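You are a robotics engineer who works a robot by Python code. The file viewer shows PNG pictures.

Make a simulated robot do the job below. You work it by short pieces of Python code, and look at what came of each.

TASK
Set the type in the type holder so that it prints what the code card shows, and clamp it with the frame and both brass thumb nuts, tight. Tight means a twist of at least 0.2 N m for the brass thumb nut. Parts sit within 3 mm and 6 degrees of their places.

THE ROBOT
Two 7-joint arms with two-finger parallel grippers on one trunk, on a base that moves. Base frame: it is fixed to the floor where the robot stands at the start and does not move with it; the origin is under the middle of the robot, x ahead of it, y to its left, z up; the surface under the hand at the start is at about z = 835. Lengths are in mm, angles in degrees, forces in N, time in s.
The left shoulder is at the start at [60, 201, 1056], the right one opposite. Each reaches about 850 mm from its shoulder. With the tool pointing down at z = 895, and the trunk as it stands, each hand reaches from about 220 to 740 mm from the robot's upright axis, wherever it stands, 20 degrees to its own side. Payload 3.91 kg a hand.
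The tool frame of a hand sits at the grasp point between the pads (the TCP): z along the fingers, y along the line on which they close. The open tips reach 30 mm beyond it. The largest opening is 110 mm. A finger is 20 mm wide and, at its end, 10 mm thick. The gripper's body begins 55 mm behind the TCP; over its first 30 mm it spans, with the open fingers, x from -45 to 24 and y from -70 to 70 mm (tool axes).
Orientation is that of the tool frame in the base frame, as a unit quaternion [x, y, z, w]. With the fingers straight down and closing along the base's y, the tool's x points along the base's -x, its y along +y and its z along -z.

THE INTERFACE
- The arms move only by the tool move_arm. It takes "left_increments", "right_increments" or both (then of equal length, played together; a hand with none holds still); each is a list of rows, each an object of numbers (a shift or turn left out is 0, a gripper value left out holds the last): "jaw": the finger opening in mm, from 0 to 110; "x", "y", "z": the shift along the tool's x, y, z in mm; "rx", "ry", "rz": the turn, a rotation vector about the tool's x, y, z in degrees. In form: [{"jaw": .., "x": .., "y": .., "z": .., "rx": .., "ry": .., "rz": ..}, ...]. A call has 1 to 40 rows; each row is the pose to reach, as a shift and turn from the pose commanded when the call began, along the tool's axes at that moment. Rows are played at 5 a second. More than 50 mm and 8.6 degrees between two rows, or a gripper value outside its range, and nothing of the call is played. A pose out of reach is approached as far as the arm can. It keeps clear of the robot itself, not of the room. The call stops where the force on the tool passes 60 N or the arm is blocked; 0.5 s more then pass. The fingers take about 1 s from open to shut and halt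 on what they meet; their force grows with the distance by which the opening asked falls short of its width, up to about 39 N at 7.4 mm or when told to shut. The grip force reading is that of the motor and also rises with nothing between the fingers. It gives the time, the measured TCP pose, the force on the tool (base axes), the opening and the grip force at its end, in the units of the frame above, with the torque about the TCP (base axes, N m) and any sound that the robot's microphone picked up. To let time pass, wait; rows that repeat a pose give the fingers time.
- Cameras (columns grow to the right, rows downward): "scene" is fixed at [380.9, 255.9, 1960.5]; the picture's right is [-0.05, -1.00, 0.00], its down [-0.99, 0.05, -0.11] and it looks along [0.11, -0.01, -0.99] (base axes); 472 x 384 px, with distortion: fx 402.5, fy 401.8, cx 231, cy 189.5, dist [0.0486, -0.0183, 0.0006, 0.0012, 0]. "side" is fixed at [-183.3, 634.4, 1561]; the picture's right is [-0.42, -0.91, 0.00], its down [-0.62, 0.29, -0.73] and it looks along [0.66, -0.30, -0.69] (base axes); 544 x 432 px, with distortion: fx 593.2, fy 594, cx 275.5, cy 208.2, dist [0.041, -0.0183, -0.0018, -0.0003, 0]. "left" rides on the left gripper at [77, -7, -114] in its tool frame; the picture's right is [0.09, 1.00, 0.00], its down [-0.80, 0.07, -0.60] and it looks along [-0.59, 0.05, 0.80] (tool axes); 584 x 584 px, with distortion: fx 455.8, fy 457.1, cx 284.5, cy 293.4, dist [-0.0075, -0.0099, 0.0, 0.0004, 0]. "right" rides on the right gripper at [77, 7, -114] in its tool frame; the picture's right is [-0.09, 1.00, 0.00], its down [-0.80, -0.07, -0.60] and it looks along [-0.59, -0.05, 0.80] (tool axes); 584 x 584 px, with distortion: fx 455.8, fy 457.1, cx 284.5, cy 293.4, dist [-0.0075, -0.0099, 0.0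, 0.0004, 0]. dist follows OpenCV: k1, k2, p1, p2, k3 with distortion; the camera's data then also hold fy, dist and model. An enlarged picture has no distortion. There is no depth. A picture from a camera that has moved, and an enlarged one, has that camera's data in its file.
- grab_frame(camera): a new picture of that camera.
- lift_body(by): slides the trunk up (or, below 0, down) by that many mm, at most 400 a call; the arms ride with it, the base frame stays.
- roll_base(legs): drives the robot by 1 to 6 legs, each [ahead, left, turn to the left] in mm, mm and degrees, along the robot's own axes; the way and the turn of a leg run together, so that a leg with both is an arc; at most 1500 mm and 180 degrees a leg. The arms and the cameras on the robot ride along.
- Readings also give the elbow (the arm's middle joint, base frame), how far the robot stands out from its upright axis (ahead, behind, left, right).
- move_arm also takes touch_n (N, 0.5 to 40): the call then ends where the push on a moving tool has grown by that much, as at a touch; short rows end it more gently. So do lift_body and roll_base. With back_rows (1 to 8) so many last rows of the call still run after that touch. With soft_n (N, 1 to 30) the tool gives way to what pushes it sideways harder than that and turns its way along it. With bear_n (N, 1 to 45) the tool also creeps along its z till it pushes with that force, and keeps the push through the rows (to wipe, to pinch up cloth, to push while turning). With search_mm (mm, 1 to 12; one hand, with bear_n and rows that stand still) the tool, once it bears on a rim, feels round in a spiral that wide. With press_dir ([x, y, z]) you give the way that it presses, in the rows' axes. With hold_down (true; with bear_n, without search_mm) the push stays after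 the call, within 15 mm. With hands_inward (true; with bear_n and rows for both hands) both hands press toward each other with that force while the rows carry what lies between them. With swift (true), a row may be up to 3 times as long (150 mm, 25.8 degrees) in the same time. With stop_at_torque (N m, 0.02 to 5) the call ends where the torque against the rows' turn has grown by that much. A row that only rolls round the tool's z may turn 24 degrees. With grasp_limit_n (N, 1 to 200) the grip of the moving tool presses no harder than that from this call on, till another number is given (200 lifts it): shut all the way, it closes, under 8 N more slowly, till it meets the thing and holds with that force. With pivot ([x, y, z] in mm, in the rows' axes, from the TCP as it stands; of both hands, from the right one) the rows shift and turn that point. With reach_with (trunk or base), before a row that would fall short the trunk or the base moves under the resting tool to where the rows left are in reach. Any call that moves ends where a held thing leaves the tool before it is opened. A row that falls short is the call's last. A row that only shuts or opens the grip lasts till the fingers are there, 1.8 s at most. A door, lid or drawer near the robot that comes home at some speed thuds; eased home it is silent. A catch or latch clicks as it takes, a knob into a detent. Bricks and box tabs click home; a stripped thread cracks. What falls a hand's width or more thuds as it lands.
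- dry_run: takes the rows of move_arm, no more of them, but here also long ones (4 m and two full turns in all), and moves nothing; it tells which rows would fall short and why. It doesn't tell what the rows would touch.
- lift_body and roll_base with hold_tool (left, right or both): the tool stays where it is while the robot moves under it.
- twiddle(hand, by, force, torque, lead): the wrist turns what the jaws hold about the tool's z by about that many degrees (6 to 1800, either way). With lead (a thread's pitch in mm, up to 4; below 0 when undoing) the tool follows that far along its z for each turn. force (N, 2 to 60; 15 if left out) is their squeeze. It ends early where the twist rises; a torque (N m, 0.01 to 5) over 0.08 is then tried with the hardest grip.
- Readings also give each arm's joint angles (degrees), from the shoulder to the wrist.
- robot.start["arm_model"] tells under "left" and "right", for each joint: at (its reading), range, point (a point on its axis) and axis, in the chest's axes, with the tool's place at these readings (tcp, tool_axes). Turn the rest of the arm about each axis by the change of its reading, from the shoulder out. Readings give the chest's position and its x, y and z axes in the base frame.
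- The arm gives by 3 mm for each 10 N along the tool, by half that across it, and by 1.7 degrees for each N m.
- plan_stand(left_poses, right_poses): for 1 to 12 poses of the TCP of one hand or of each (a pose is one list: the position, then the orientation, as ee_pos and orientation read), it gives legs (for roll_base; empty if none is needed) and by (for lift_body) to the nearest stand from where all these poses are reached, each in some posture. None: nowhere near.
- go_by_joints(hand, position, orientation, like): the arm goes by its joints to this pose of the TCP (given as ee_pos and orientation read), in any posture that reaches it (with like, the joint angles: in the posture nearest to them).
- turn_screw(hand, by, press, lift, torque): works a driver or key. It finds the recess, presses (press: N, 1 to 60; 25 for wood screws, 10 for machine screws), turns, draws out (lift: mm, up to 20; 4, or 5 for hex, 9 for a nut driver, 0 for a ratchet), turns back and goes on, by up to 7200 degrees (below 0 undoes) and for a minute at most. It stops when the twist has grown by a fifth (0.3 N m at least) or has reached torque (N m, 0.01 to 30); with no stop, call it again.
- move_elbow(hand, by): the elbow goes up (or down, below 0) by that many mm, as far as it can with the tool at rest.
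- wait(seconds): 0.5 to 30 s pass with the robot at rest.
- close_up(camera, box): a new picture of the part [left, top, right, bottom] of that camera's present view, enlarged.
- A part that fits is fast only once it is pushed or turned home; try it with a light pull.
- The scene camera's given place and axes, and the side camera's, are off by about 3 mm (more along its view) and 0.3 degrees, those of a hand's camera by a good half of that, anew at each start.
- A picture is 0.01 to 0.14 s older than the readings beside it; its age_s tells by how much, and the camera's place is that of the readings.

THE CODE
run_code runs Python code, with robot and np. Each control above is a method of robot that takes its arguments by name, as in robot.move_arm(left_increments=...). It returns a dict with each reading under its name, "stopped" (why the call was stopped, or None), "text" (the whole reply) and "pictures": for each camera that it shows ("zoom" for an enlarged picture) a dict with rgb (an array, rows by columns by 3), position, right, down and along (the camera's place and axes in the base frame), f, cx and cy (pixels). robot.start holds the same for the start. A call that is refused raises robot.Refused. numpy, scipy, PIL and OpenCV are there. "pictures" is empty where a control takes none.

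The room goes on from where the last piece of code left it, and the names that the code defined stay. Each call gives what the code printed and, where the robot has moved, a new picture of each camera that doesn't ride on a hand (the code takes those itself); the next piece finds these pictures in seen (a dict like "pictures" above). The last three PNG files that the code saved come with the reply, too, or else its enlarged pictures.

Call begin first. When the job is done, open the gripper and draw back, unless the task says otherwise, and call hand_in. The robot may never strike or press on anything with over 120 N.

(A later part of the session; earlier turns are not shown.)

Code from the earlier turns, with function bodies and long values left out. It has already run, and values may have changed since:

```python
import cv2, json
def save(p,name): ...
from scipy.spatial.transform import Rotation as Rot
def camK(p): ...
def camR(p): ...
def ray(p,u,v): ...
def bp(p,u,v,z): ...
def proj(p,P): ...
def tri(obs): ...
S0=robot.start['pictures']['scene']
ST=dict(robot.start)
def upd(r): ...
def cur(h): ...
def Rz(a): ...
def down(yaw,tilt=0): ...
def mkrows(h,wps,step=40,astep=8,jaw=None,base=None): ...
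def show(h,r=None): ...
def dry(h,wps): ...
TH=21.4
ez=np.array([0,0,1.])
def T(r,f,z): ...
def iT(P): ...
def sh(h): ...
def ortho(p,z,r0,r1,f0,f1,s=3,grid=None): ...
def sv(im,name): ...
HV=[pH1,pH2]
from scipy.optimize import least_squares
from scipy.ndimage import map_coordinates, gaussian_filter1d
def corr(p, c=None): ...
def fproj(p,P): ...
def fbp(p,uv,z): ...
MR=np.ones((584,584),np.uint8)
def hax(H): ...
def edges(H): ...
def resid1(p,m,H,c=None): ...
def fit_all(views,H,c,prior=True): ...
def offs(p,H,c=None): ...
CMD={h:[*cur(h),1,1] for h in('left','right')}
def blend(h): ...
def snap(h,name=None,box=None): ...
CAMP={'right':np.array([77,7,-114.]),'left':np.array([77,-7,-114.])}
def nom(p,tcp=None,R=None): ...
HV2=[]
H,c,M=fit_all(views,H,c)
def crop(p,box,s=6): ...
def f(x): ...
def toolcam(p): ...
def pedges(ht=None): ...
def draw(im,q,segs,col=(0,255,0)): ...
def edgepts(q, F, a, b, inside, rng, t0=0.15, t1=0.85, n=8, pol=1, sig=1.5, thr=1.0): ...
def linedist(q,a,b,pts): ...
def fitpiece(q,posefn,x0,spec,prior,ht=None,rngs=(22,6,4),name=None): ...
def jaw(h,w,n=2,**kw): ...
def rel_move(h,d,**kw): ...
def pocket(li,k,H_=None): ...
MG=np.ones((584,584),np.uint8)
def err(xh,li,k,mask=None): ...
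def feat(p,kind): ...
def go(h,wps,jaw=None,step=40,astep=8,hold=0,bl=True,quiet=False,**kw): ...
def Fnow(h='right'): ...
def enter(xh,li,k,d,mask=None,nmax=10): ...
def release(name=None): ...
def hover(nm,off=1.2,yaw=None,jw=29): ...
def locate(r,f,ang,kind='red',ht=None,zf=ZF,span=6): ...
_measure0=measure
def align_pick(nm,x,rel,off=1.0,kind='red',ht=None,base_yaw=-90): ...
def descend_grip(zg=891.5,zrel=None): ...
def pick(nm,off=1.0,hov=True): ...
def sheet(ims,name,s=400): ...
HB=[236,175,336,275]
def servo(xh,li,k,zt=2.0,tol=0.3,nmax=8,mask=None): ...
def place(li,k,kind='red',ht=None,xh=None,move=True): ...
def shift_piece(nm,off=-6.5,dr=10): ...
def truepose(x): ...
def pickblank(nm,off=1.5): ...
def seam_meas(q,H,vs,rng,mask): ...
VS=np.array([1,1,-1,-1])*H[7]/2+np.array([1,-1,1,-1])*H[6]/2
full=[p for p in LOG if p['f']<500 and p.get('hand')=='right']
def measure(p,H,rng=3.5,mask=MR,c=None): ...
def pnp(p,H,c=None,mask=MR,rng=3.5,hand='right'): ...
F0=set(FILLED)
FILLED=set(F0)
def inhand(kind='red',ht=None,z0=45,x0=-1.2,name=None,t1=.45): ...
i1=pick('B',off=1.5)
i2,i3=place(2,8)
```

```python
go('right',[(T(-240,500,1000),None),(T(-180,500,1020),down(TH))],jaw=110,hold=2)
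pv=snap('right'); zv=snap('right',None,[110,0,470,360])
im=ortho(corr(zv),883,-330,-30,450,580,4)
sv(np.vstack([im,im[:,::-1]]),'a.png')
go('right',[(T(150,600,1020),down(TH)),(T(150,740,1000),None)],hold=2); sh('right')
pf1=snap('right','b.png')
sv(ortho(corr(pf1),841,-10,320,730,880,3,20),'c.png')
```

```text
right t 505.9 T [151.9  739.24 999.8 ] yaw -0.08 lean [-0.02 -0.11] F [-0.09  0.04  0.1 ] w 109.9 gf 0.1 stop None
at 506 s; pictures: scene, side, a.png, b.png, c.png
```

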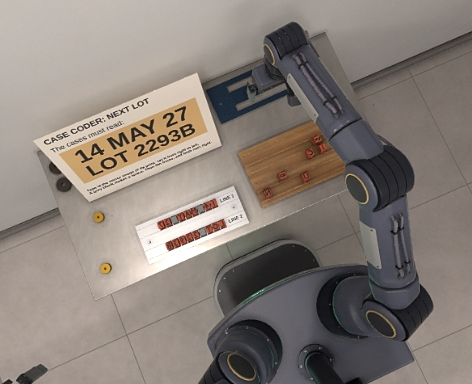

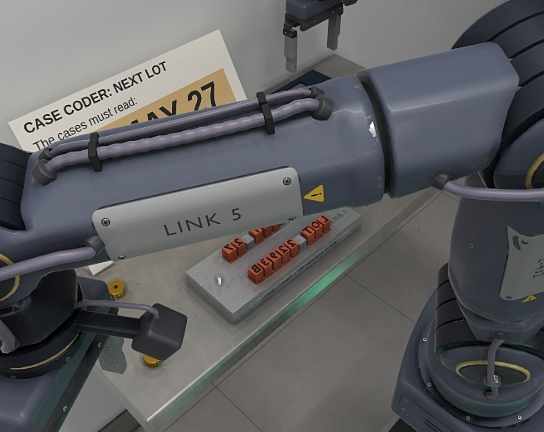

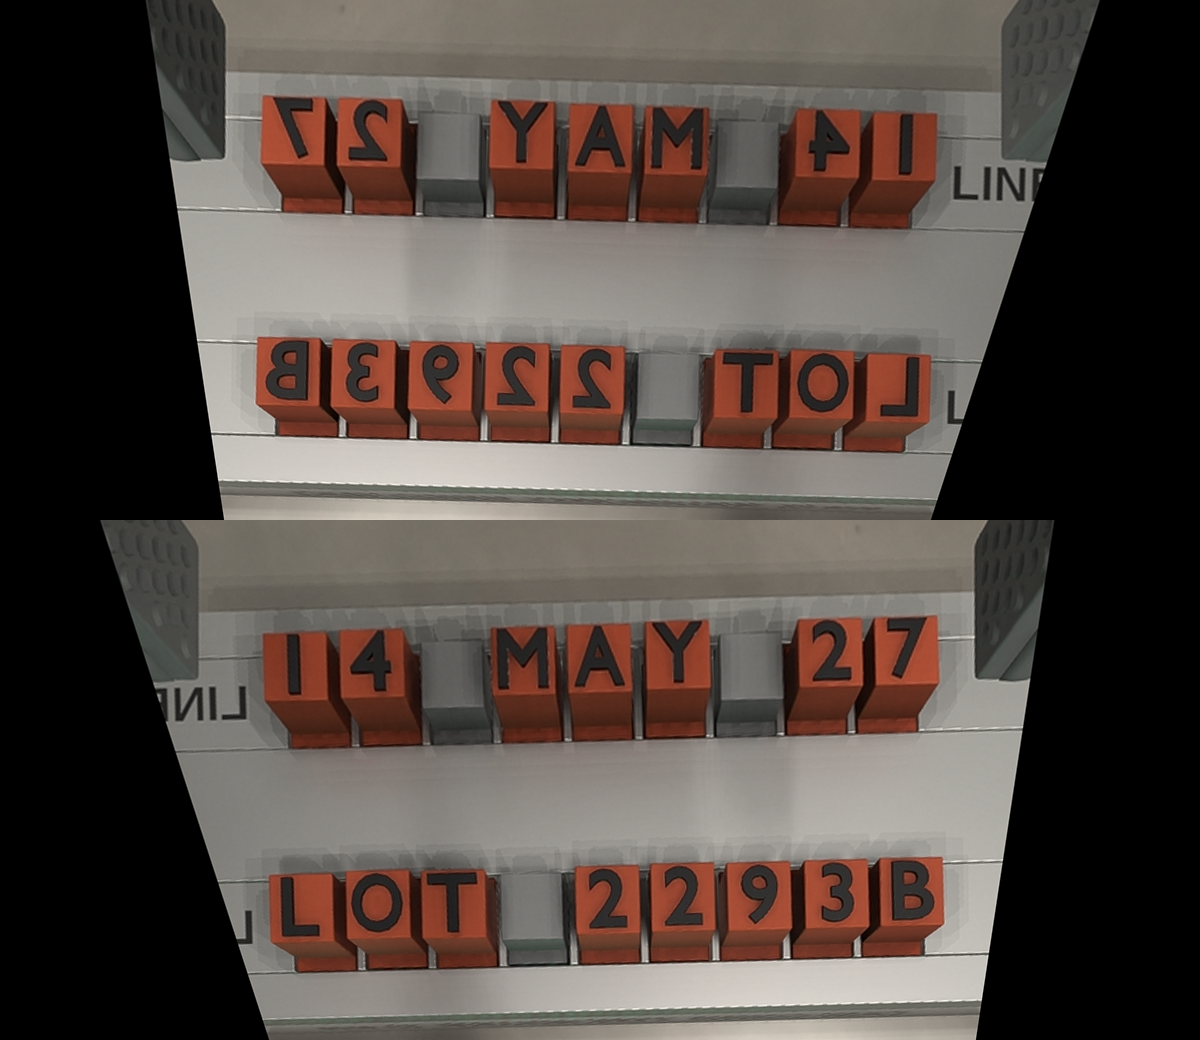

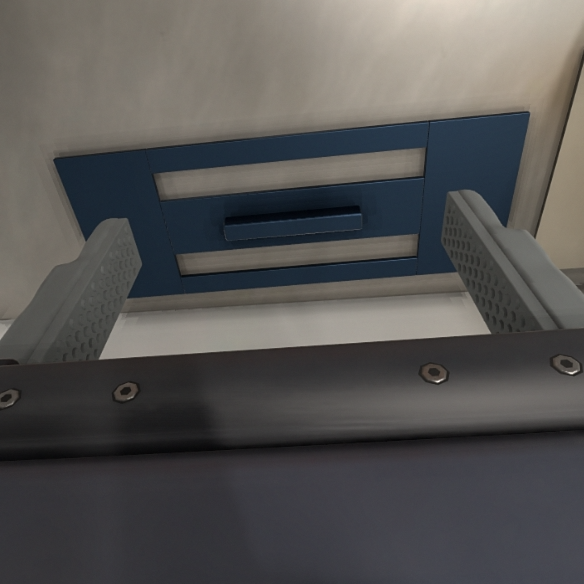

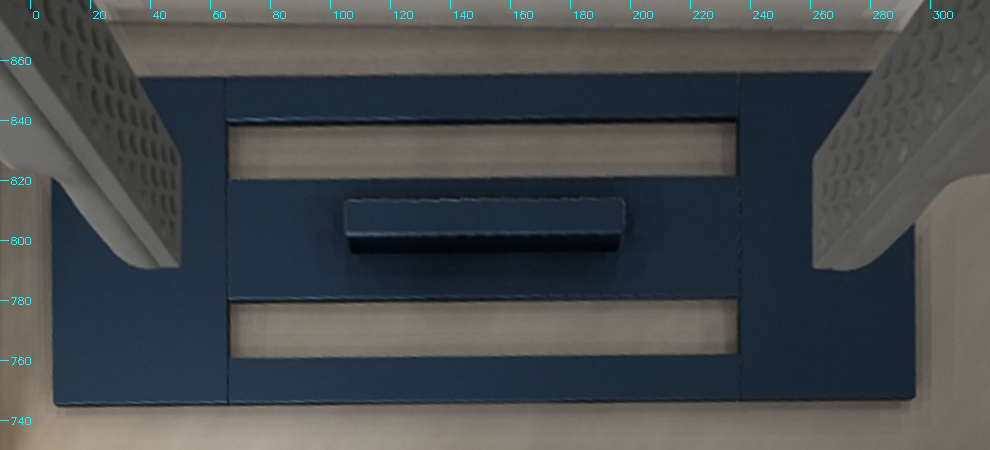

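```python
S=seen['scene']
sv(crop(S0,(330,0,472,110),6),'a.png')
for uv in[(472,30),(400,64),(365,80)]: print(iT(bp(S0,*uv,0)),iT(bp(S0,*uv,80)))
go('right',[(T(150,770,1000),None)],jaw=20,hold=2); sh('right')
pf2=snap('right','b.png')
sv(ortho(corr(pf2),839,-10,320,730,880,3,20),'c.png')
print(dry('right',[(T(151,801,940),down(TH-90)),(T(151,801,872),down(TH-90))]))
print(dry('right',[(T(151,801,940),down(TH+90)),(T(151,801,872),down(TH+90))]))
```

```text
[1426.05  891.68    0.  ] [1363.8   873.58   80.  ]
[1024.49  881.99    0.  ] [978.63 864.28  80.  ]
[830.52 879.72   0.  ] [792.58 862.11  80.  ]
right t 507.7 T [152.72 770.93 998.9 ] yaw -0.08 lean [-0.02 -0.11] F [-0.43 -0.26  0.6 ] w 67.7 gf 0.0 stop None
every row is in reach
every row is in reach
at 509 s; pictures: scene, side, a.png, b.png, c.png
```

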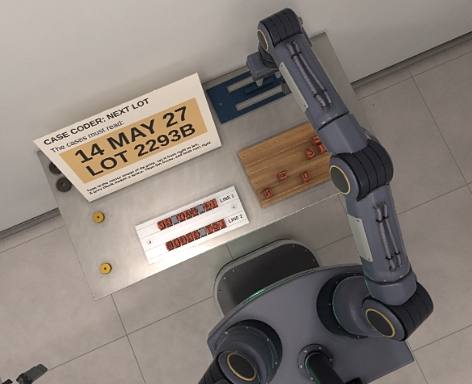

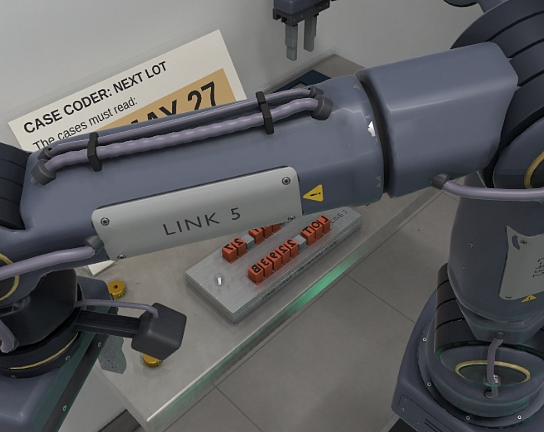

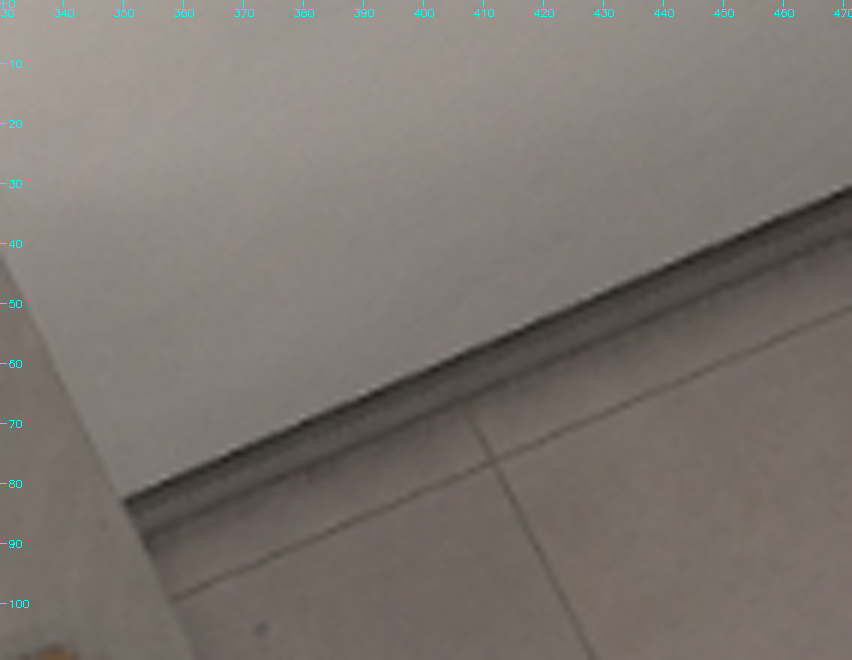

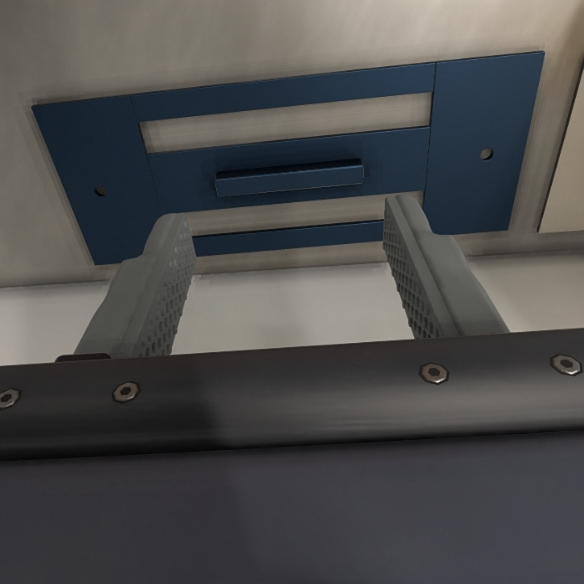

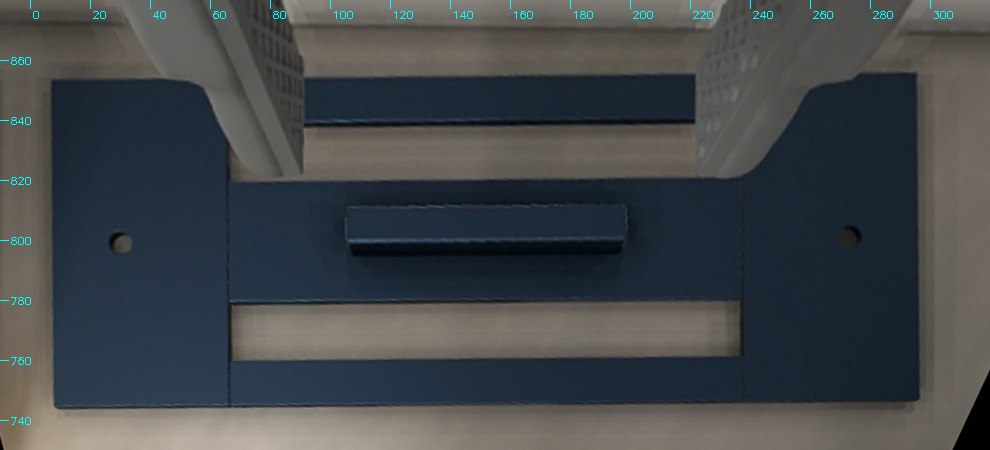

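```python
for z_ in(1180,1210,1250): print('wrist end',[iT(bp(S,u_,v_,z_))[1].round(1) for u_,v_ in[(262,21),(275,13),(288,8)]])
print('wall',iT(bp(S0,400,68.8,0)),iT(bp(S0,400,61.3,100)),iT(bp(S0,400,61.3,80)))
ims=[]
for P,vw in (((-59,511),[HV[0],HV[4],HV[3],HV[6]]),((-302,519),[HV[4],HV[3],HV2[8],HV2[5]])):
    row=[]
    for p in vw:
        row.append(ortho(corr(p),878,P[0]-20,P[0]+20,P[1]-20,P[1]+20,7,10))
    ims.append(np.hstack(row))
sv(np.vstack(ims),'a.png')
o,u,v=hax(H); print(iT(o+u*121.5),iT(o-u*121.5))
```

```text
wrist end [np.float64(817.5), np.float64(822.1), np.float64(820.8)]
wrist end [np.float64(803.3), np.float64(807.7), np.float64(806.4)]
wrist end [np.float64(784.4), np.float64(788.5), np.float64(787.3)]
wall [1013.41  859.6     0.  ] [973.08 871.83 100.  ] [984.61 876.39  80.  ]
[-58.96 511.43 863.94] [-301.84  518.78  863.94]
at 509 s; pictures: a.png
```

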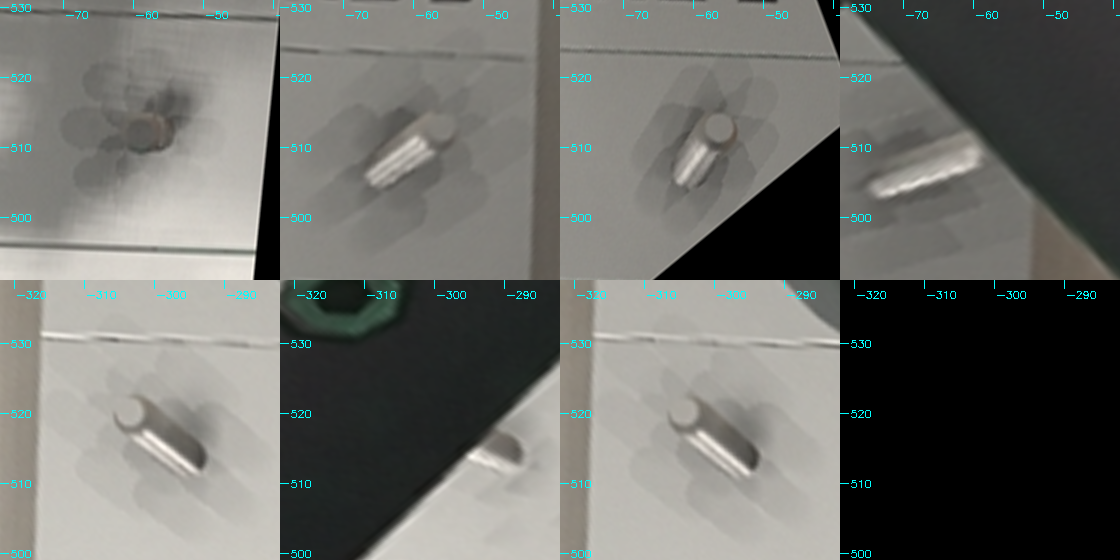

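```python
go('right',[(T(151.5,790,960),down(TH+0.45))],jaw=106,hold=1,touch_n=6,step=15)
go('right',[(T(151.5,800,915),None)],hold=2,touch_n=6,step=15); sh('right')
pf3=snap('right','a.png')
FD=np.array([288,110,171,20,60.])  # length,width,window length,window width,window separation
def fedges(FD):
    L,W,wl,ww,sp=FD; out=[]
    for t in np.linspace(-135,135,19): out+= [(t,-W/2,0,-1),(t,W/2,0,1)]
    for t in np.linspace(-45,45,7): out+= [(-L/2,t,-1,0),(L/2,t,1,0)]
    for sg in(-1,1):
        for t in np.linspace(-78,78,14): out+=[(t,sg*sp/2-ww/2,0,1),(t,sg*sp/2+ww/2,0,-1)]
        for t in(-5,0,5): out+=[(-wl/2,sg*sp/2+t,1,0),(wl/2,sg*sp/2+t,-1,0)]
    return np.array(out)
def fmeasure(q,o,u,v,FD,rng,mask):
    # edges of the top face whose side wall is turned away from the camera: blue -> not blue
    E=fedges(FD); ts=np.arange(-rng,rng+.01,0.1); g=np.log(q['rgb'][...,0].astype(float)+10)*50; res=[]
    for i,(x,y,nx,ny) in enumerate(E):
        n=u*nx+v*ny; tt=u*ny+v*nx; C=o+u*x+v*y
        if (np.array(q['position'])-C)@n>0: continue
        uv=fproj(q,C+ts[:,None,None]*n+np.linspace(-2,2,5)[None,:,None]*tt)
        if uv.min()<0 or uv.max()>583 or not mask[uv[...,1].astype(int),uv[...,0].astype(int)].all(): continue
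        I=map_coordinates(q['rgb'][...,0].astype(float),[uv[...,1],uv[...,0]],order=1).mean(1); d=gaussian_filter1d(I,2.5,order=1); j=d.argmax()
        if j<2 or j>len(ts)-3 or d[j]<1: continue
        dj=0.5*(d[j-1]-d[j+1])/(d[j-1]-2*d[j]+d[j+1]); res.append((i,*fproj(q,C+(ts[j]+dj*.1)*n)))
    return np.array(res)
sv(ortho(corr(pf3),838,40,260,730,880,5,10),'b.png')
```

```text
right t 513.7 T [153.11 800.42 917.4 ] yaw 0.28 lean [0. 0.] F [0.55 0.32 0.4 ] w 105.7 gf 0.1 stop None
at 514 s; pictures: scene, side, a.png, b.png
```

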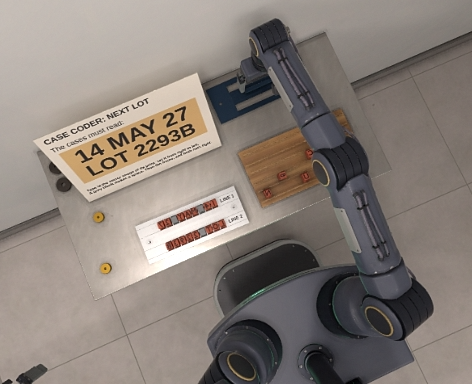

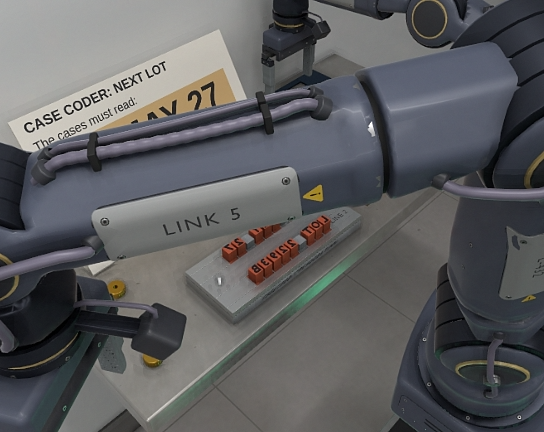

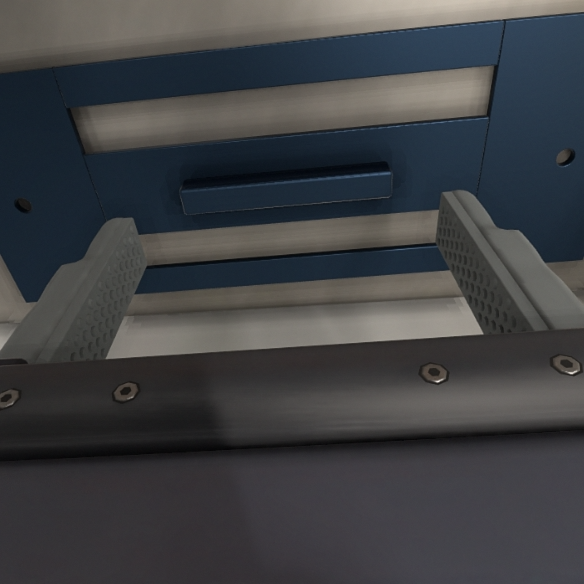

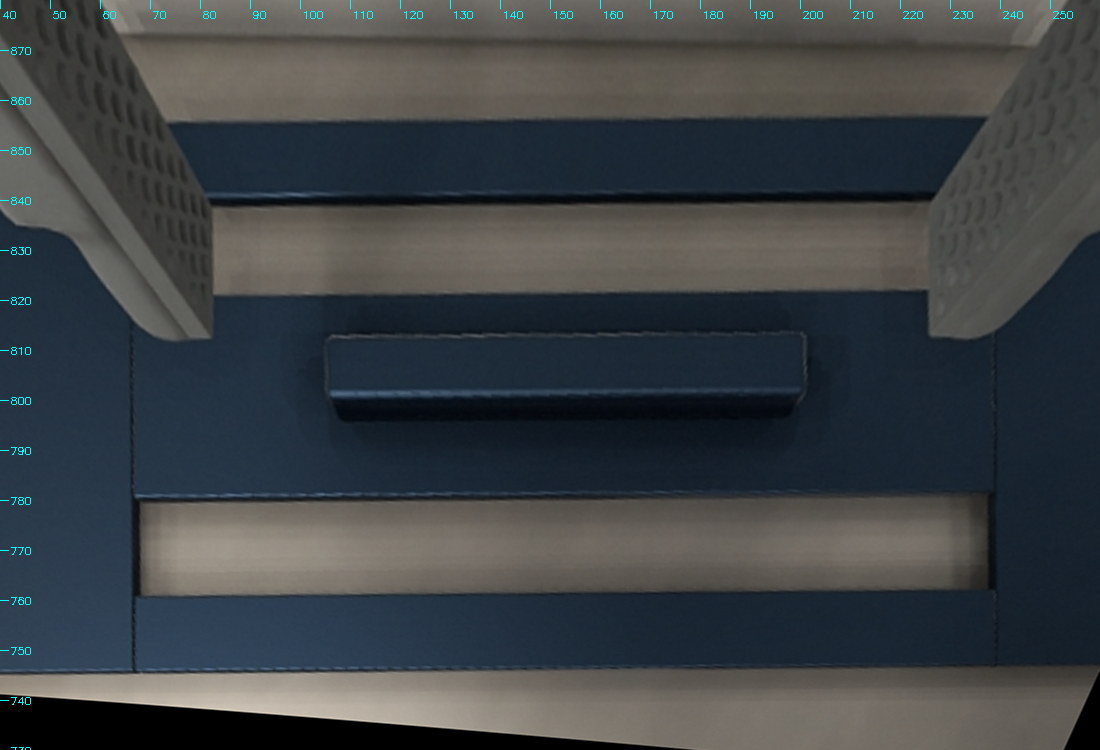

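```python
tcp=np.array(pf3['position'])-pf3['R'].apply(CAMP['right']); rel=iT(T(152.7,801.5,838)-tcp); print(rel,iT(CMD['right'][0]))
rel_move('right',(rel[0]+0.25,rel[1]-0.3,-25),bl=False,touch_n=5,step=10)
r=rel_move('right',(0,0,-26),touch_n=4,step=2,bl=False); sh('right')
rel_move('right',(0,0,2),bl=False,hold=1); sh('right')
pf4=snap('right','a.png')
```

```text
[  0.63   2.   -79.69] [151.7  800.05 915.3 ]
STOP/OFF stopped in row 13 (right hand): the force on the tool changed by as much as was asked; the commanded pose now lies on the row's line, as far along as the tool got off [-0.38  1.28  4.4 ]
right t 518.3 T [152.2  803.03 868.7 ] yaw 0.28 lean [-0.02 -0.11] F [-0.07 -0.72 -0.6 ] w 105.7 gf 0.0 stop stopped in row 13 (right hand): the force on the tool changed by as much as was asked; the commanded pose now lies on the row's line, as far along as the tool got
right t 518.8 T [151.27 802.86 871.6 ] yaw 0.28 lean [0. 0.] F [-0.22 -0.56  0.1 ] w 105.7 gf 0.0 stop None
at 519 s; pictures: scene, side, a.png
```

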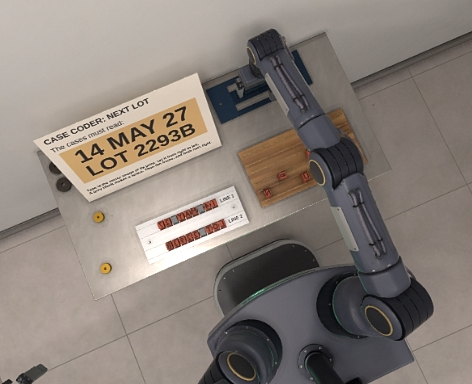

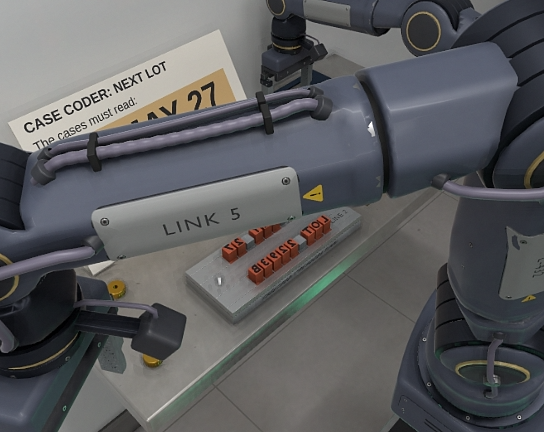

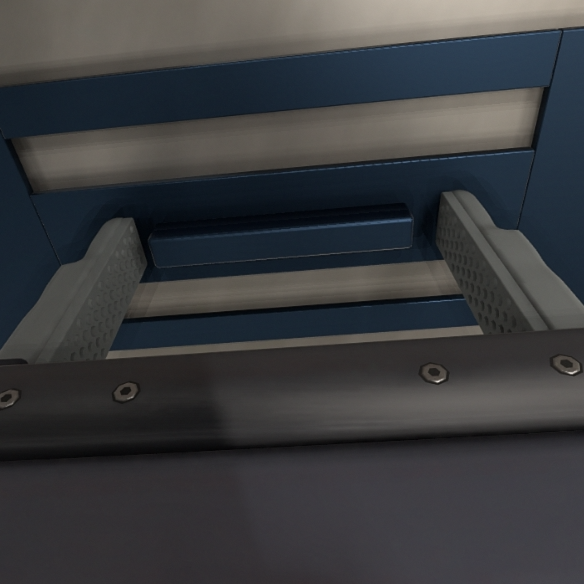

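```python
def fpts(q,o,Mx,FD):
    E=fedges(FD[:5]); n=E[:,2:3]*Mx[:,0]+E[:,3:4]*Mx[:,1]; C=o+E[:,0:1]*Mx[:,0]+E[:,1:2]*Mx[:,1]
    facing=((np.array(q['position'])-C)*n).sum(1)>0
    return C-facing[:,None]*Mx[:,2]*FD[5],n,np.cross(Mx[:,2],n)
def fmeasure(q,o,Mx,FD,rng,mask):
    C,N,TT=fpts(q,o,Mx,FD); ts=np.arange(-rng,rng+.01,0.1); res=[]; F=q['rgb'][...,0].astype(float)
    for i in range(len(C)):
        uv=fproj(q,C[i]+ts[:,None,None]*N[i]+np.linspace(-2,2,5)[None,:,None]*TT[i])
        if uv.min()<0 or uv.max()>583 or not mask[uv[...,1].astype(int),uv[...,0].astype(int)].all(): continue
        I=map_coordinates(F,[uv[...,1],uv[...,0]],order=1).mean(1); d=gaussian_filter1d(I,2.5,order=1); j=d.argmax()
        if j<2 or j>len(ts)-3 or d[j]<1: continue
        dj=0.5*(d[j-1]-d[j+1])/(d[j-1]-2*d[j]+d[j+1]); res.append((i,*fproj(q,C[i]+(ts[j]+dj*.1)*N[i])))
    return np.array(res)
def fres(q,o,Mx,FD,m):
    C,N,TT=fpts(q,o,Mx,FD); i=m[:,0].astype(int); A=fproj(q,C[i]); B=fproj(q,C[i]+TT[i]); Nn=fproj(q,C[i]+N[i])-A
    d=(B-A)/np.linalg.norm(B-A,axis=1)[:,None]; nn=np.c_[-d[:,1],d[:,0]]
    return ((m[:,1:]-A)*nn).sum(1)/(Nn*nn).sum(1)
def jawmask(w):
    M=np.ones((584,584),np.uint8); d=(110-w)/2*2.85
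    cv2.fillPoly(M,[np.array([(0,300),(45+d,252),(70+d,242),(95+d,207),(135+d,207),(150+d,265),(116+d,350),(478-d,322),(434-d,245),(440-d,182),(480-d,182),(510-d,220),(535-d,222),(584,275),(584,584),(0,584)]).astype(np.int32)],0)
    M[:3]=0;M[:,:3]=0;M[:,-3:]=0; return M
FD=np.array([289,110,172.6,20,60,3.]); fv=[(pf1,110),(pf2,67),(pf3,106),(pf4,106)]
X=np.r_[FD,152.3,801,838.5,0.42,np.zeros(12)]
def fpose(X,j):
    o,u,v=hax(X[6:10]); return o+X[10+3*j:13+3*j],np.array([u,v,ez]).T
for it in range(3):
    M=[fmeasure(corr(p),*fpose(X,j),X[:6],3.5 if it==0 else 1.5,jawmask(w)) for j,(p,w) in enumerate(fv)]
    s=least_squares(lambda X:np.concatenate([fres(corr(p),*fpose(X,j),X[:6],M[j]) for j,(p,w) in enumerate(fv)]+[X[10:]*0.5,[(X[4]-H[7])*20]]),X,loss='soft_l1',f_scale=0.2); X=s.x
print(X,np.median(np.abs(s.fun)),[len(m) for m in M]); FD=X[:6]
def frame_inhand(p,w,x0=(0,0,32,0,0,0),pr=0.1):
    q=toolcam(p); x=np.array(x0,float); M0=np.array([[0,-1,0],[-1,0,0],[0,0,-1.]]).T
    pf=lambda x:(x[:3],Rot.from_rotvec(np.radians(x[3:])).as_matrix()@M0)
    for it in range(3):
        m=fmeasure(q,*pf(x),FD,4 if it==0 else 1.5,jawmask(w))
        s=least_squares(lambda x:np.r_[fres(q,*pf(x),FD,m),x[3:5]*pr],x,loss='soft_l1',f_scale=0.15); x=s.x
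    print('frame in tool',x,'%.3f'%np.median(np.abs(s.fun)),len(m)); return x
xf=frame_inhand(pf4,106)
```

```text
[290.91 110.17 172.73  19.58  60.18   2.99 152.26 801.28 837.31   0.46   0.51   1.38   0.71  -0.51   0.23  -0.44   0.36  -0.31   0.    -0.36  -0.66  -0.06] 0.05100233216742812 [109, 92, 81, 66]
frame in tool [ 0.15 -2.23 34.68 -0.13 -0.04 -0.26] 0.028 66
at 519 s; pictures: none, as the robot has not moved
```

```python
go('right',[(CMD['right'][0]+T(2.2,0,-1.0),CMD['right'][1]*Rot.from_euler('z',-0.25,degrees=True))],bl=False,hold=1)
jaw('right',0,grasp_limit_n=35); sh('right')
p=snap('right'); xf=frame_inhand(p,90)
rel_move('right',(0,0,15),step=4,bl=False,hold=2); sh('right'); print(ST['right_wrist_torque'])
p=snap('right','a.png'); xf=frame_inhand(p,90,xf)
```

```text
right t 521.4 T [153.05 801.09 871.5 ] yaw 0.61 lean [ 0.2  -0.15] F [-0.37  0.15 -0.5 ] w 89.3 gf 33.7 stop None
frame in tool [-0.77  0.06 34.48 -0.29 -0.2   0.24] 0.028 63
right t 522.7 T [153.49 801.13 886.  ] yaw 0.63 lean [-0.29 -0.3 ] F [ 0.5  -0.09 -3.  ] w 89.3 gf 33.9 stop None
[0.0, -0.03, 0.01]
frame in tool [-1.23  2.23 35.43 -0.41 -0.71  0.09] 0.060 55
at 523 s; pictures: scene, side, a.png
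```

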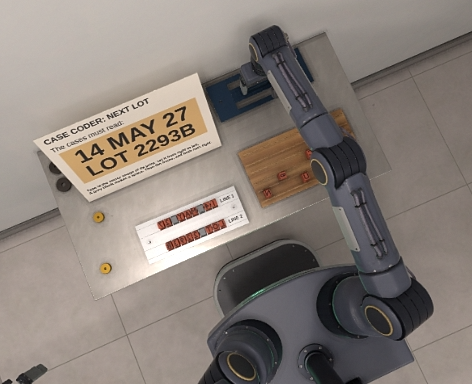

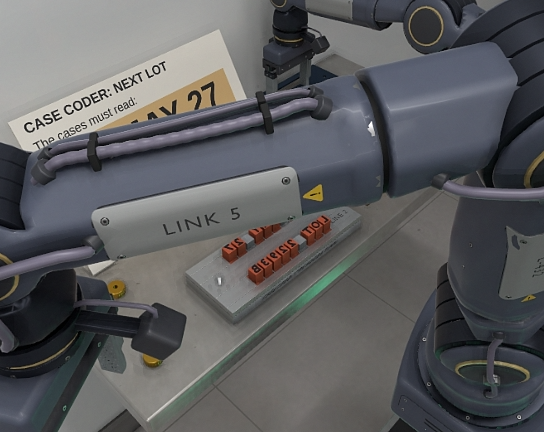

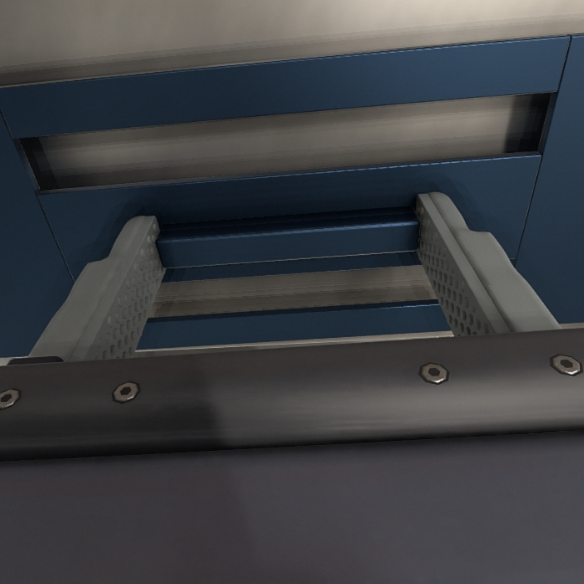

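```python
go('right',[(T(153,790,960),None),(T(153,700,990),None)],step=20,hold=2)
p=snap('right'); xf=frame_inhand(p,90,[-0.8,0.1,34.5,0,0,0.2])
go('right',[(T(120,520,975),None),(T(-180.4,515,975),down(TH+H[3]+0.2)),(T(-180.4,515,945),None)],step=25,hold=2); sh('right')
p=snap('right','a.png'); xf2=frame_inhand(p,90,xf)
```

```text
frame in tool [-0.76  0.06 34.47 -0.29 -0.17  0.24] 0.028 63
right t 530.1 T [-180.85  516.39  944.2 ] yaw -1.59 lean [ 0.09 -0.14] F [ 0.08 -0.35 -3.2 ] w 89.3 gf 33.6 stop None
frame in tool [-0.76  0.02 34.45 -0.34 -0.13  0.21] 0.043 63
at 530 s; pictures: scene, side, a.png
```

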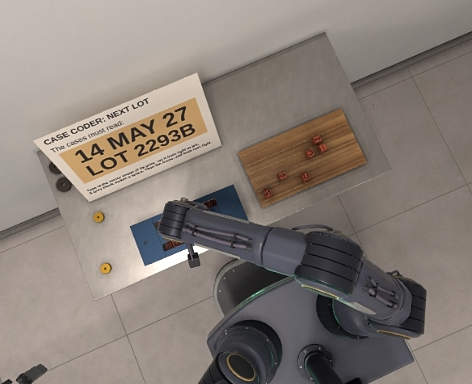

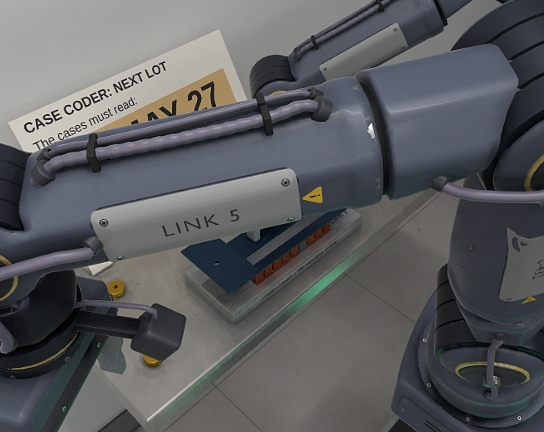

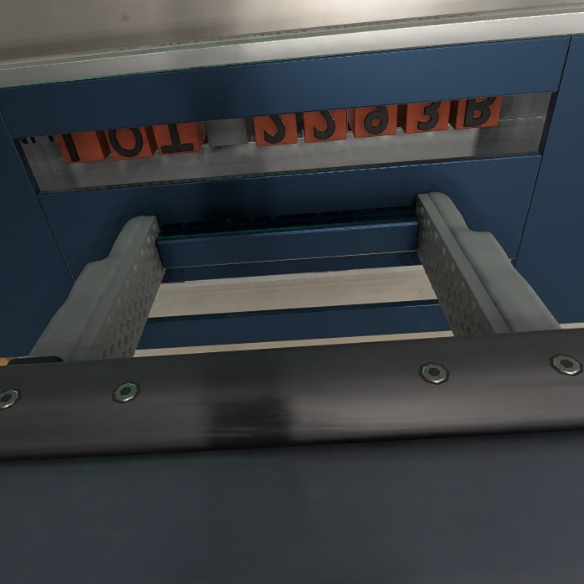

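```python
M0=np.array([[0,-1,0],[-1,0,0],[0,0,-1.]]).T
def type_vs_frame(name=None,gap0=None):
    p=snap('right'); q=toolcam(p)
    xf_=frame_inhand(p,90,xf) if gap0 is None or gap0>8 else xf
    Mf=Rot.from_rotvec(np.radians(xf[3:])).as_matrix()@M0
    # holder (plane of the type tops) in the tool frame, first from the readings
    t=0.25*p['tcp']+0.75*(np.array(p['position'])-p['R'].apply(CAMP['right'])); R=p['R']
    o,u,v=hax(H); o0=R.inv().apply(o+ez*19.2-t); Mh0=R.inv().as_matrix()@np.array([u,v,ez]).T
    pf=lambda x:(o0+Mh0@x[:3],Mh0@Rz(x[3]).as_matrix())
    F=feat(p,'red'); x=np.zeros(4); segs=[]
    for k in (0,1,2,4,5,6,7,8):
        cx=(4-k)*H[4]; cy=-H[7]/2
        segs.append(((cx-8,cy+8.5,0),(cx+8,cy+8.5,0),(cx,cy,0),0.1,0.9))
        s_=1 if k<4 else -1
        if k in(0,1,2,5,6,7,8): segs.append(((cx+8*s_,cy+3,0),(cx+8*s_,cy+8,0),(cx,cy+5,0),0.1,0.9))
    for rng in(7,3,3):
        oo,MM=pf(x); pts=[edgepts(q,F,oo+MM@a,oo+MM@b,oo+MM@c_,rng,t0,t1,n=4,sig=0.7,thr=8) for a,b,c_,t0,t1 in segs]
        def f(x):
            oo,MM=pf(x); return np.concatenate([linedist(q,oo+MM@s_[0],oo+MM@s_[1],P) for s_,P in zip(segs,pts)]+[x*0.3])
        s=least_squares(f,x,loss='soft_l1',f_scale=0.7); x=s.x
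    oo,MM=pf(x); d=MM.T@(xf[:3]-oo); Rr=np.degrees(Rot.from_matrix(MM.T@Mf).as_rotvec())
    print('frame centre vs type: ',d,'rot',Rr,'shift from readings',x,'rms %.2f'%np.sqrt(np.mean(s.fun**2)),sum(len(P) for P in pts))
    if name:
        im=draw(p['rgb'].copy(),q,[(oo+MM@s_[0],oo+MM@s_[1]) for s_ in segs]); sv(cv2.resize(im[:260],None,fx=2,fy=2,interpolation=cv2.INTER_CUBIC),name)
    return d,Rr
d,Rr=type_vs_frame()
rel_move('right',(-d[0],-d[1],11-d[2]),step=5,touch_n=3,bl=False,hold=1)
d,Rr=type_vs_frame('a.png'); sh('right')
z=snap('side','b.png',[170,215,270,315])
```

```text
frame in tool [-0.76  0.02 34.45 -0.34 -0.13  0.2 ] 0.043 63
frame centre vs type:  [-2.02 -0.37 27.74] rot [ 0.16  0.29 -0.23] shift from readings [0.52 1.15 0.78 0.18] rms 0.36 60
frame in tool [-0.76  0.05 34.53 -0.31 -0.12  0.24] 0.062 59
frame centre vs type:  [-0.31  0.5  11.31] rot [ 0.16  0.29 -0.17] shift from readings [-0.27  0.86 -0.69  0.12] rms 0.39 60
right t 531.3 T [-179.12  516.14  928.2 ] yaw -1.59 lean [ 0.09 -0.14] F [ 0.05  0.41 -2.9 ] w 89.3 gf 33.8 stop None
at 531 s; pictures: scene, side, a.png, b.png
```

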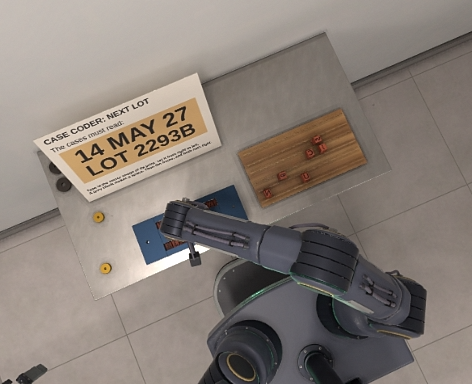

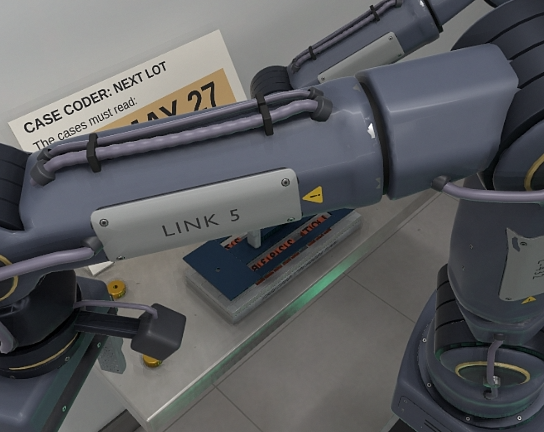

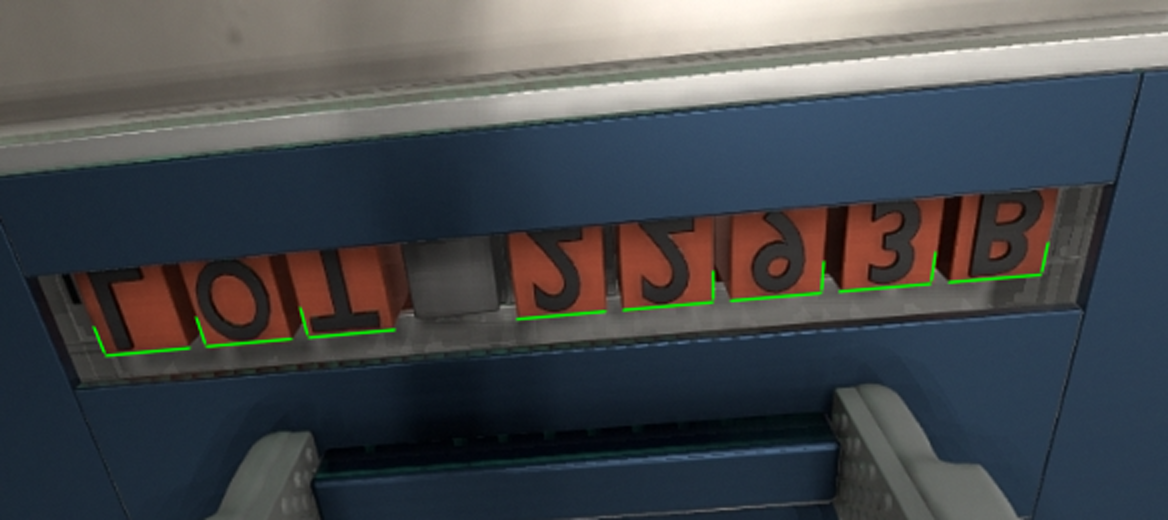

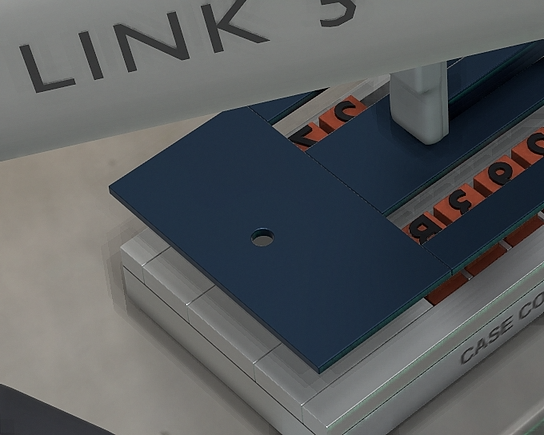

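```python
o,u,v=hax(H); Mh=np.array([u,v,ez]).T
Rn=Rot.from_rotvec(Mh@np.radians(-Rr))*CMD['right'][1]
go('right',[(CMD['right'][0]+T(0.3,-0.5,-4),Rn)],bl=False,hold=1,touch_n=3)
d,Rr=type_vs_frame(gap0=5)
r=rel_move('right',(-d[0]*.6,-d[1]*.6,-12),step=1.5,touch_n=3.5,bl=False); sh('right')
d,Rr=type_vs_frame('a.png',gap0=0)
z=snap('side','b.png',[170,215,270,315])
```

```text
frame centre vs type:  [-0.22 -0.09  6.64] rot [-0.    0.   -0.31] shift from readings [ 1.09  0.52 -0.69  0.43] rms 0.39 60
right t 534.0 T [-178.58  516.15  912.2 ] yaw -1.48 lean [ 0.2  -0.16] F [-1.11 -0.1  -3.2 ] w 89.3 gf 34.4 stop None
frame centre vs type:  [ 0.95  0.35 -5.  ] rot [-0.    0.   -0.17] shift from readings [-0.34 -0.05  0.37  0.29] rms 0.34 60
at 534 s; pictures: scene, side, a.png, b.png
```

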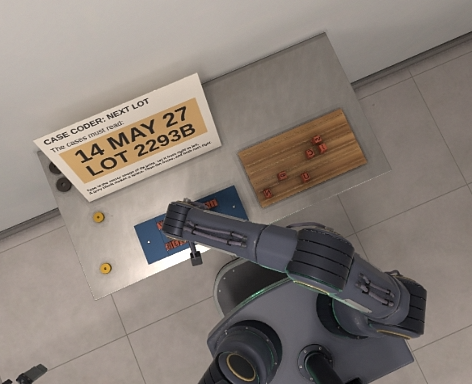

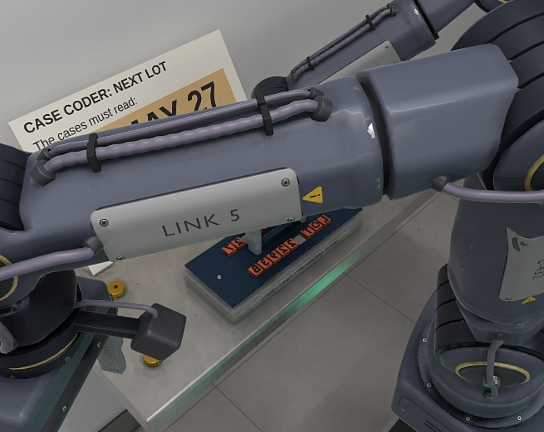

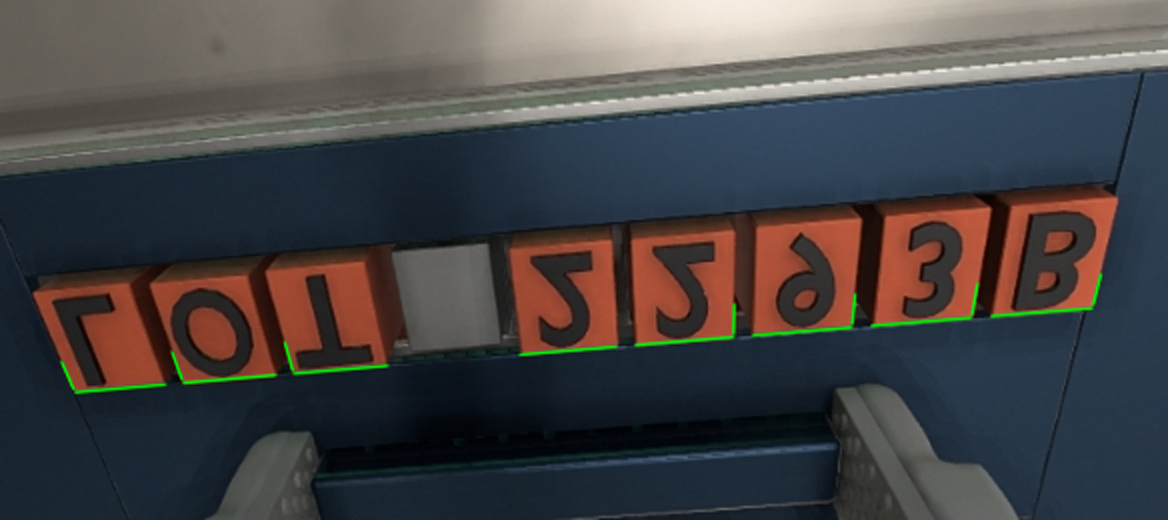

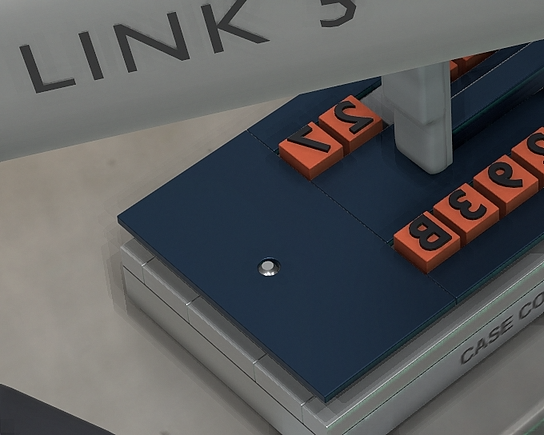

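```python
r=rel_move('right',(-0.7,-0.2,-15),step=1.5,touch_n=6,bl=False); sh('right')
d,Rr=type_vs_frame('a.png',gap0=0)
z=snap('side','b.png',[170,225,270,325])
```

```text
STOP/OFF stopped in row 11 (right hand): the force on the tool changed by as much as was asked; the commanded pose now lies on the row's line, as far along as the tool got off [-1.4   1.15  3.34]
right t 536.8 T [-180.16  516.23  900.4 ] yaw -1.48 lean [ 0.2  -0.16] F [-0.45  0.5  -2.9 ] w 89.3 gf 34.1 stop stopped in row 11 (right hand): the force on the tool changed by as much as was asked; the commanded pose now lies on the row's line, as far along as the tool got
frame centre vs type:  [ -0.1   -0.46 -16.14] rot [-0.    0.   -0.18] shift from readings [-0.02  0.85  1.16  0.3 ] rms 0.35 60
at 537 s; pictures: scene, side, a.png, b.png
```

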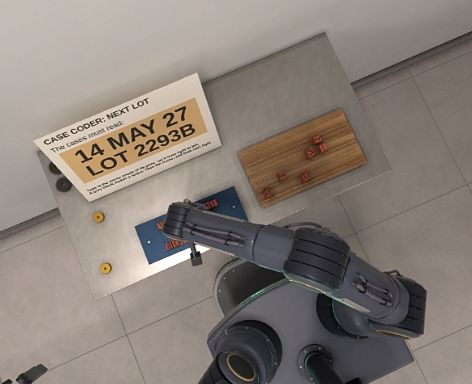

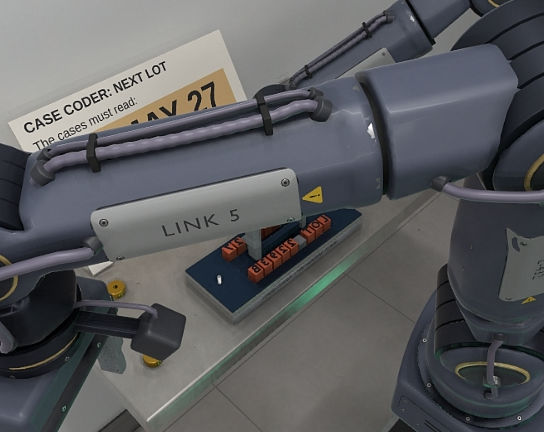

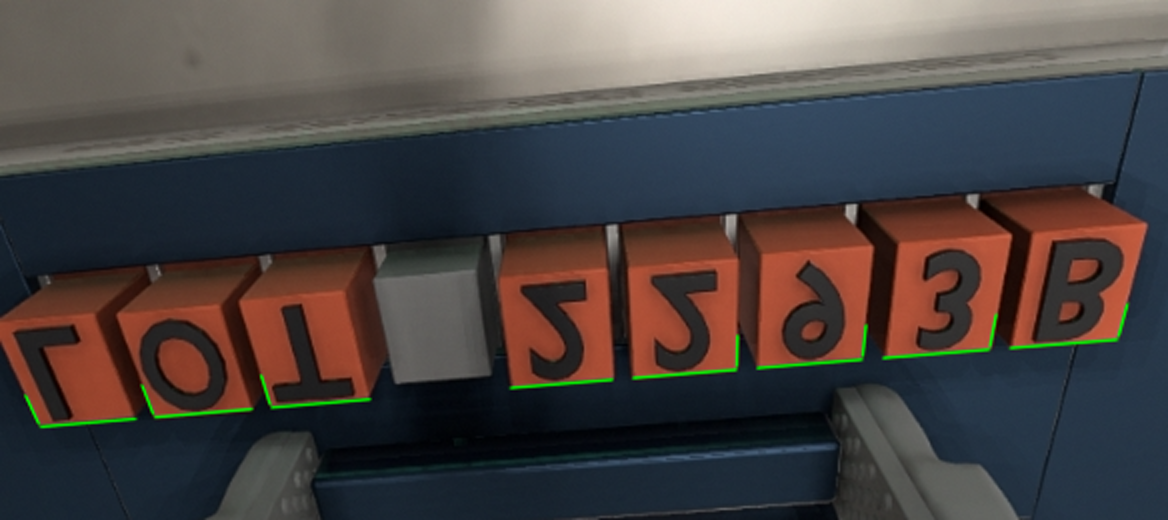

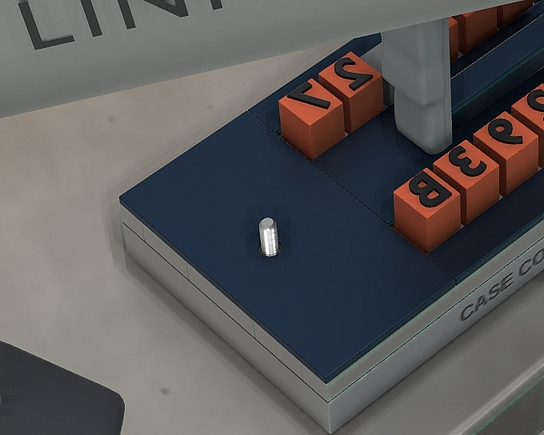

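```python
rel_move('right',(0,0,-0.8),bl=False)
jaw('right',102); sh('right')
rel_move('right',(0,0,40),step=10,bl=False)
go('right',[(T(-180,500,1010),down(TH))],jaw=110,hold=2)
p=snap('right','a.png')
NUT={'A':iT(np.array([450,617.2,844])),'B':iT(np.array([307.8,599.3,845]))}; print(NUT)
for n,P in NUT.items():
    for yw in(0,45,90,-45):
        print(n,yw,dry('right',[(T(P[0],P[1],960),down(TH+yw)),(T(P[0],P[1],867),down(TH+yw))])[:260])
z=snap('scene','b.png',[40,150,170,290])
```

```text
right t 538.4 T [-179.22  514.79  899.9 ] yaw -1.48 lean [ 0.2  -0.16] F [-0.19  0.07  0.3 ] w 101.6 gf 0.2 stop None
{'A': array([-410.45,  644.18,  844.  ]), 'B': array([-445.67,  505.25,  845.  ])}
A 0 right hand would fall short: row 2, 3, 4 (row 2: joint 4 at its end (1 is at the shoulder); short by 26.0 mm and 0.0 degrees; no clear posture reaches the last pose from here; it does with the base 141.0 mm ahead and 141.0 to the left; with reach_with the robo
A 45 right hand would fall short: row 2, 3, 4 (row 2: joint 4 at its end (1 is at the shoulder); short by 26.0 mm and 4.0 degrees; no clear posture reaches the last pose from here; it does with the base 141.0 mm ahead and 141.0 to the left; with reach_with the robo
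A 90 right hand would fall short: row 3, 4, 5 (row 3: joint 4 at its end (1 is at the shoulder); short by 50.0 mm and 16.0 degrees; no clear posture reaches the last pose from here; it does with the base 141.0 mm ahead and 141.0 to the left; with reach_with the rob
A -45 right hand would fall short: row 2, 3, 4 (row 2: joint 4 at its end (1 is at the shoulder); short by 26.0 mm and 4.0 degrees; no clear posture reaches the last pose from here; it does with the base 141.0 mm ahead and 141.0 to the left; with reach_with the robo
B 0 right hand would fall short: row 3, 4 (row 3: joint 4 at its end (1 is at the shoulder); short by 75.0 mm and 0.0 degrees; no clear posture reaches the last pose from here; it does with the base 141.0 mm ahead and 141.0 to the left; it does with the tool turne
B 45 right hand would fall short: row 3, 4 (row 3: joint 4 at its end (1 is at the shoulder); short by 75.0 mm and 13.0 degrees; no clear posture reaches the last pose from here; it does with the base 141.0 mm ahead and 141.0 to the left; it does with the tool turn
B 90 right hand would fall short: row 3, 4, 5 (row 3: joint 4 at its end (1 is at the shoulder); short by 4.0 mm and 1.0 degrees; no clear posture reaches the last pose from here; it does with the base 141.0 mm ahead and 141.0 to the left; it does with the tool tur
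B -45 right hand would fall short: row 3, 4 (row 3: joint 4 at its end (1 is at the shoulder); short by 75.0 mm and 12.0 degrees; no clear posture reaches the last pose from here; it does with the base 141.0 mm ahead and 141.0 to the left; it does with the tool turn
at 541 s; pictures: scene, side, a.png, b.png
```

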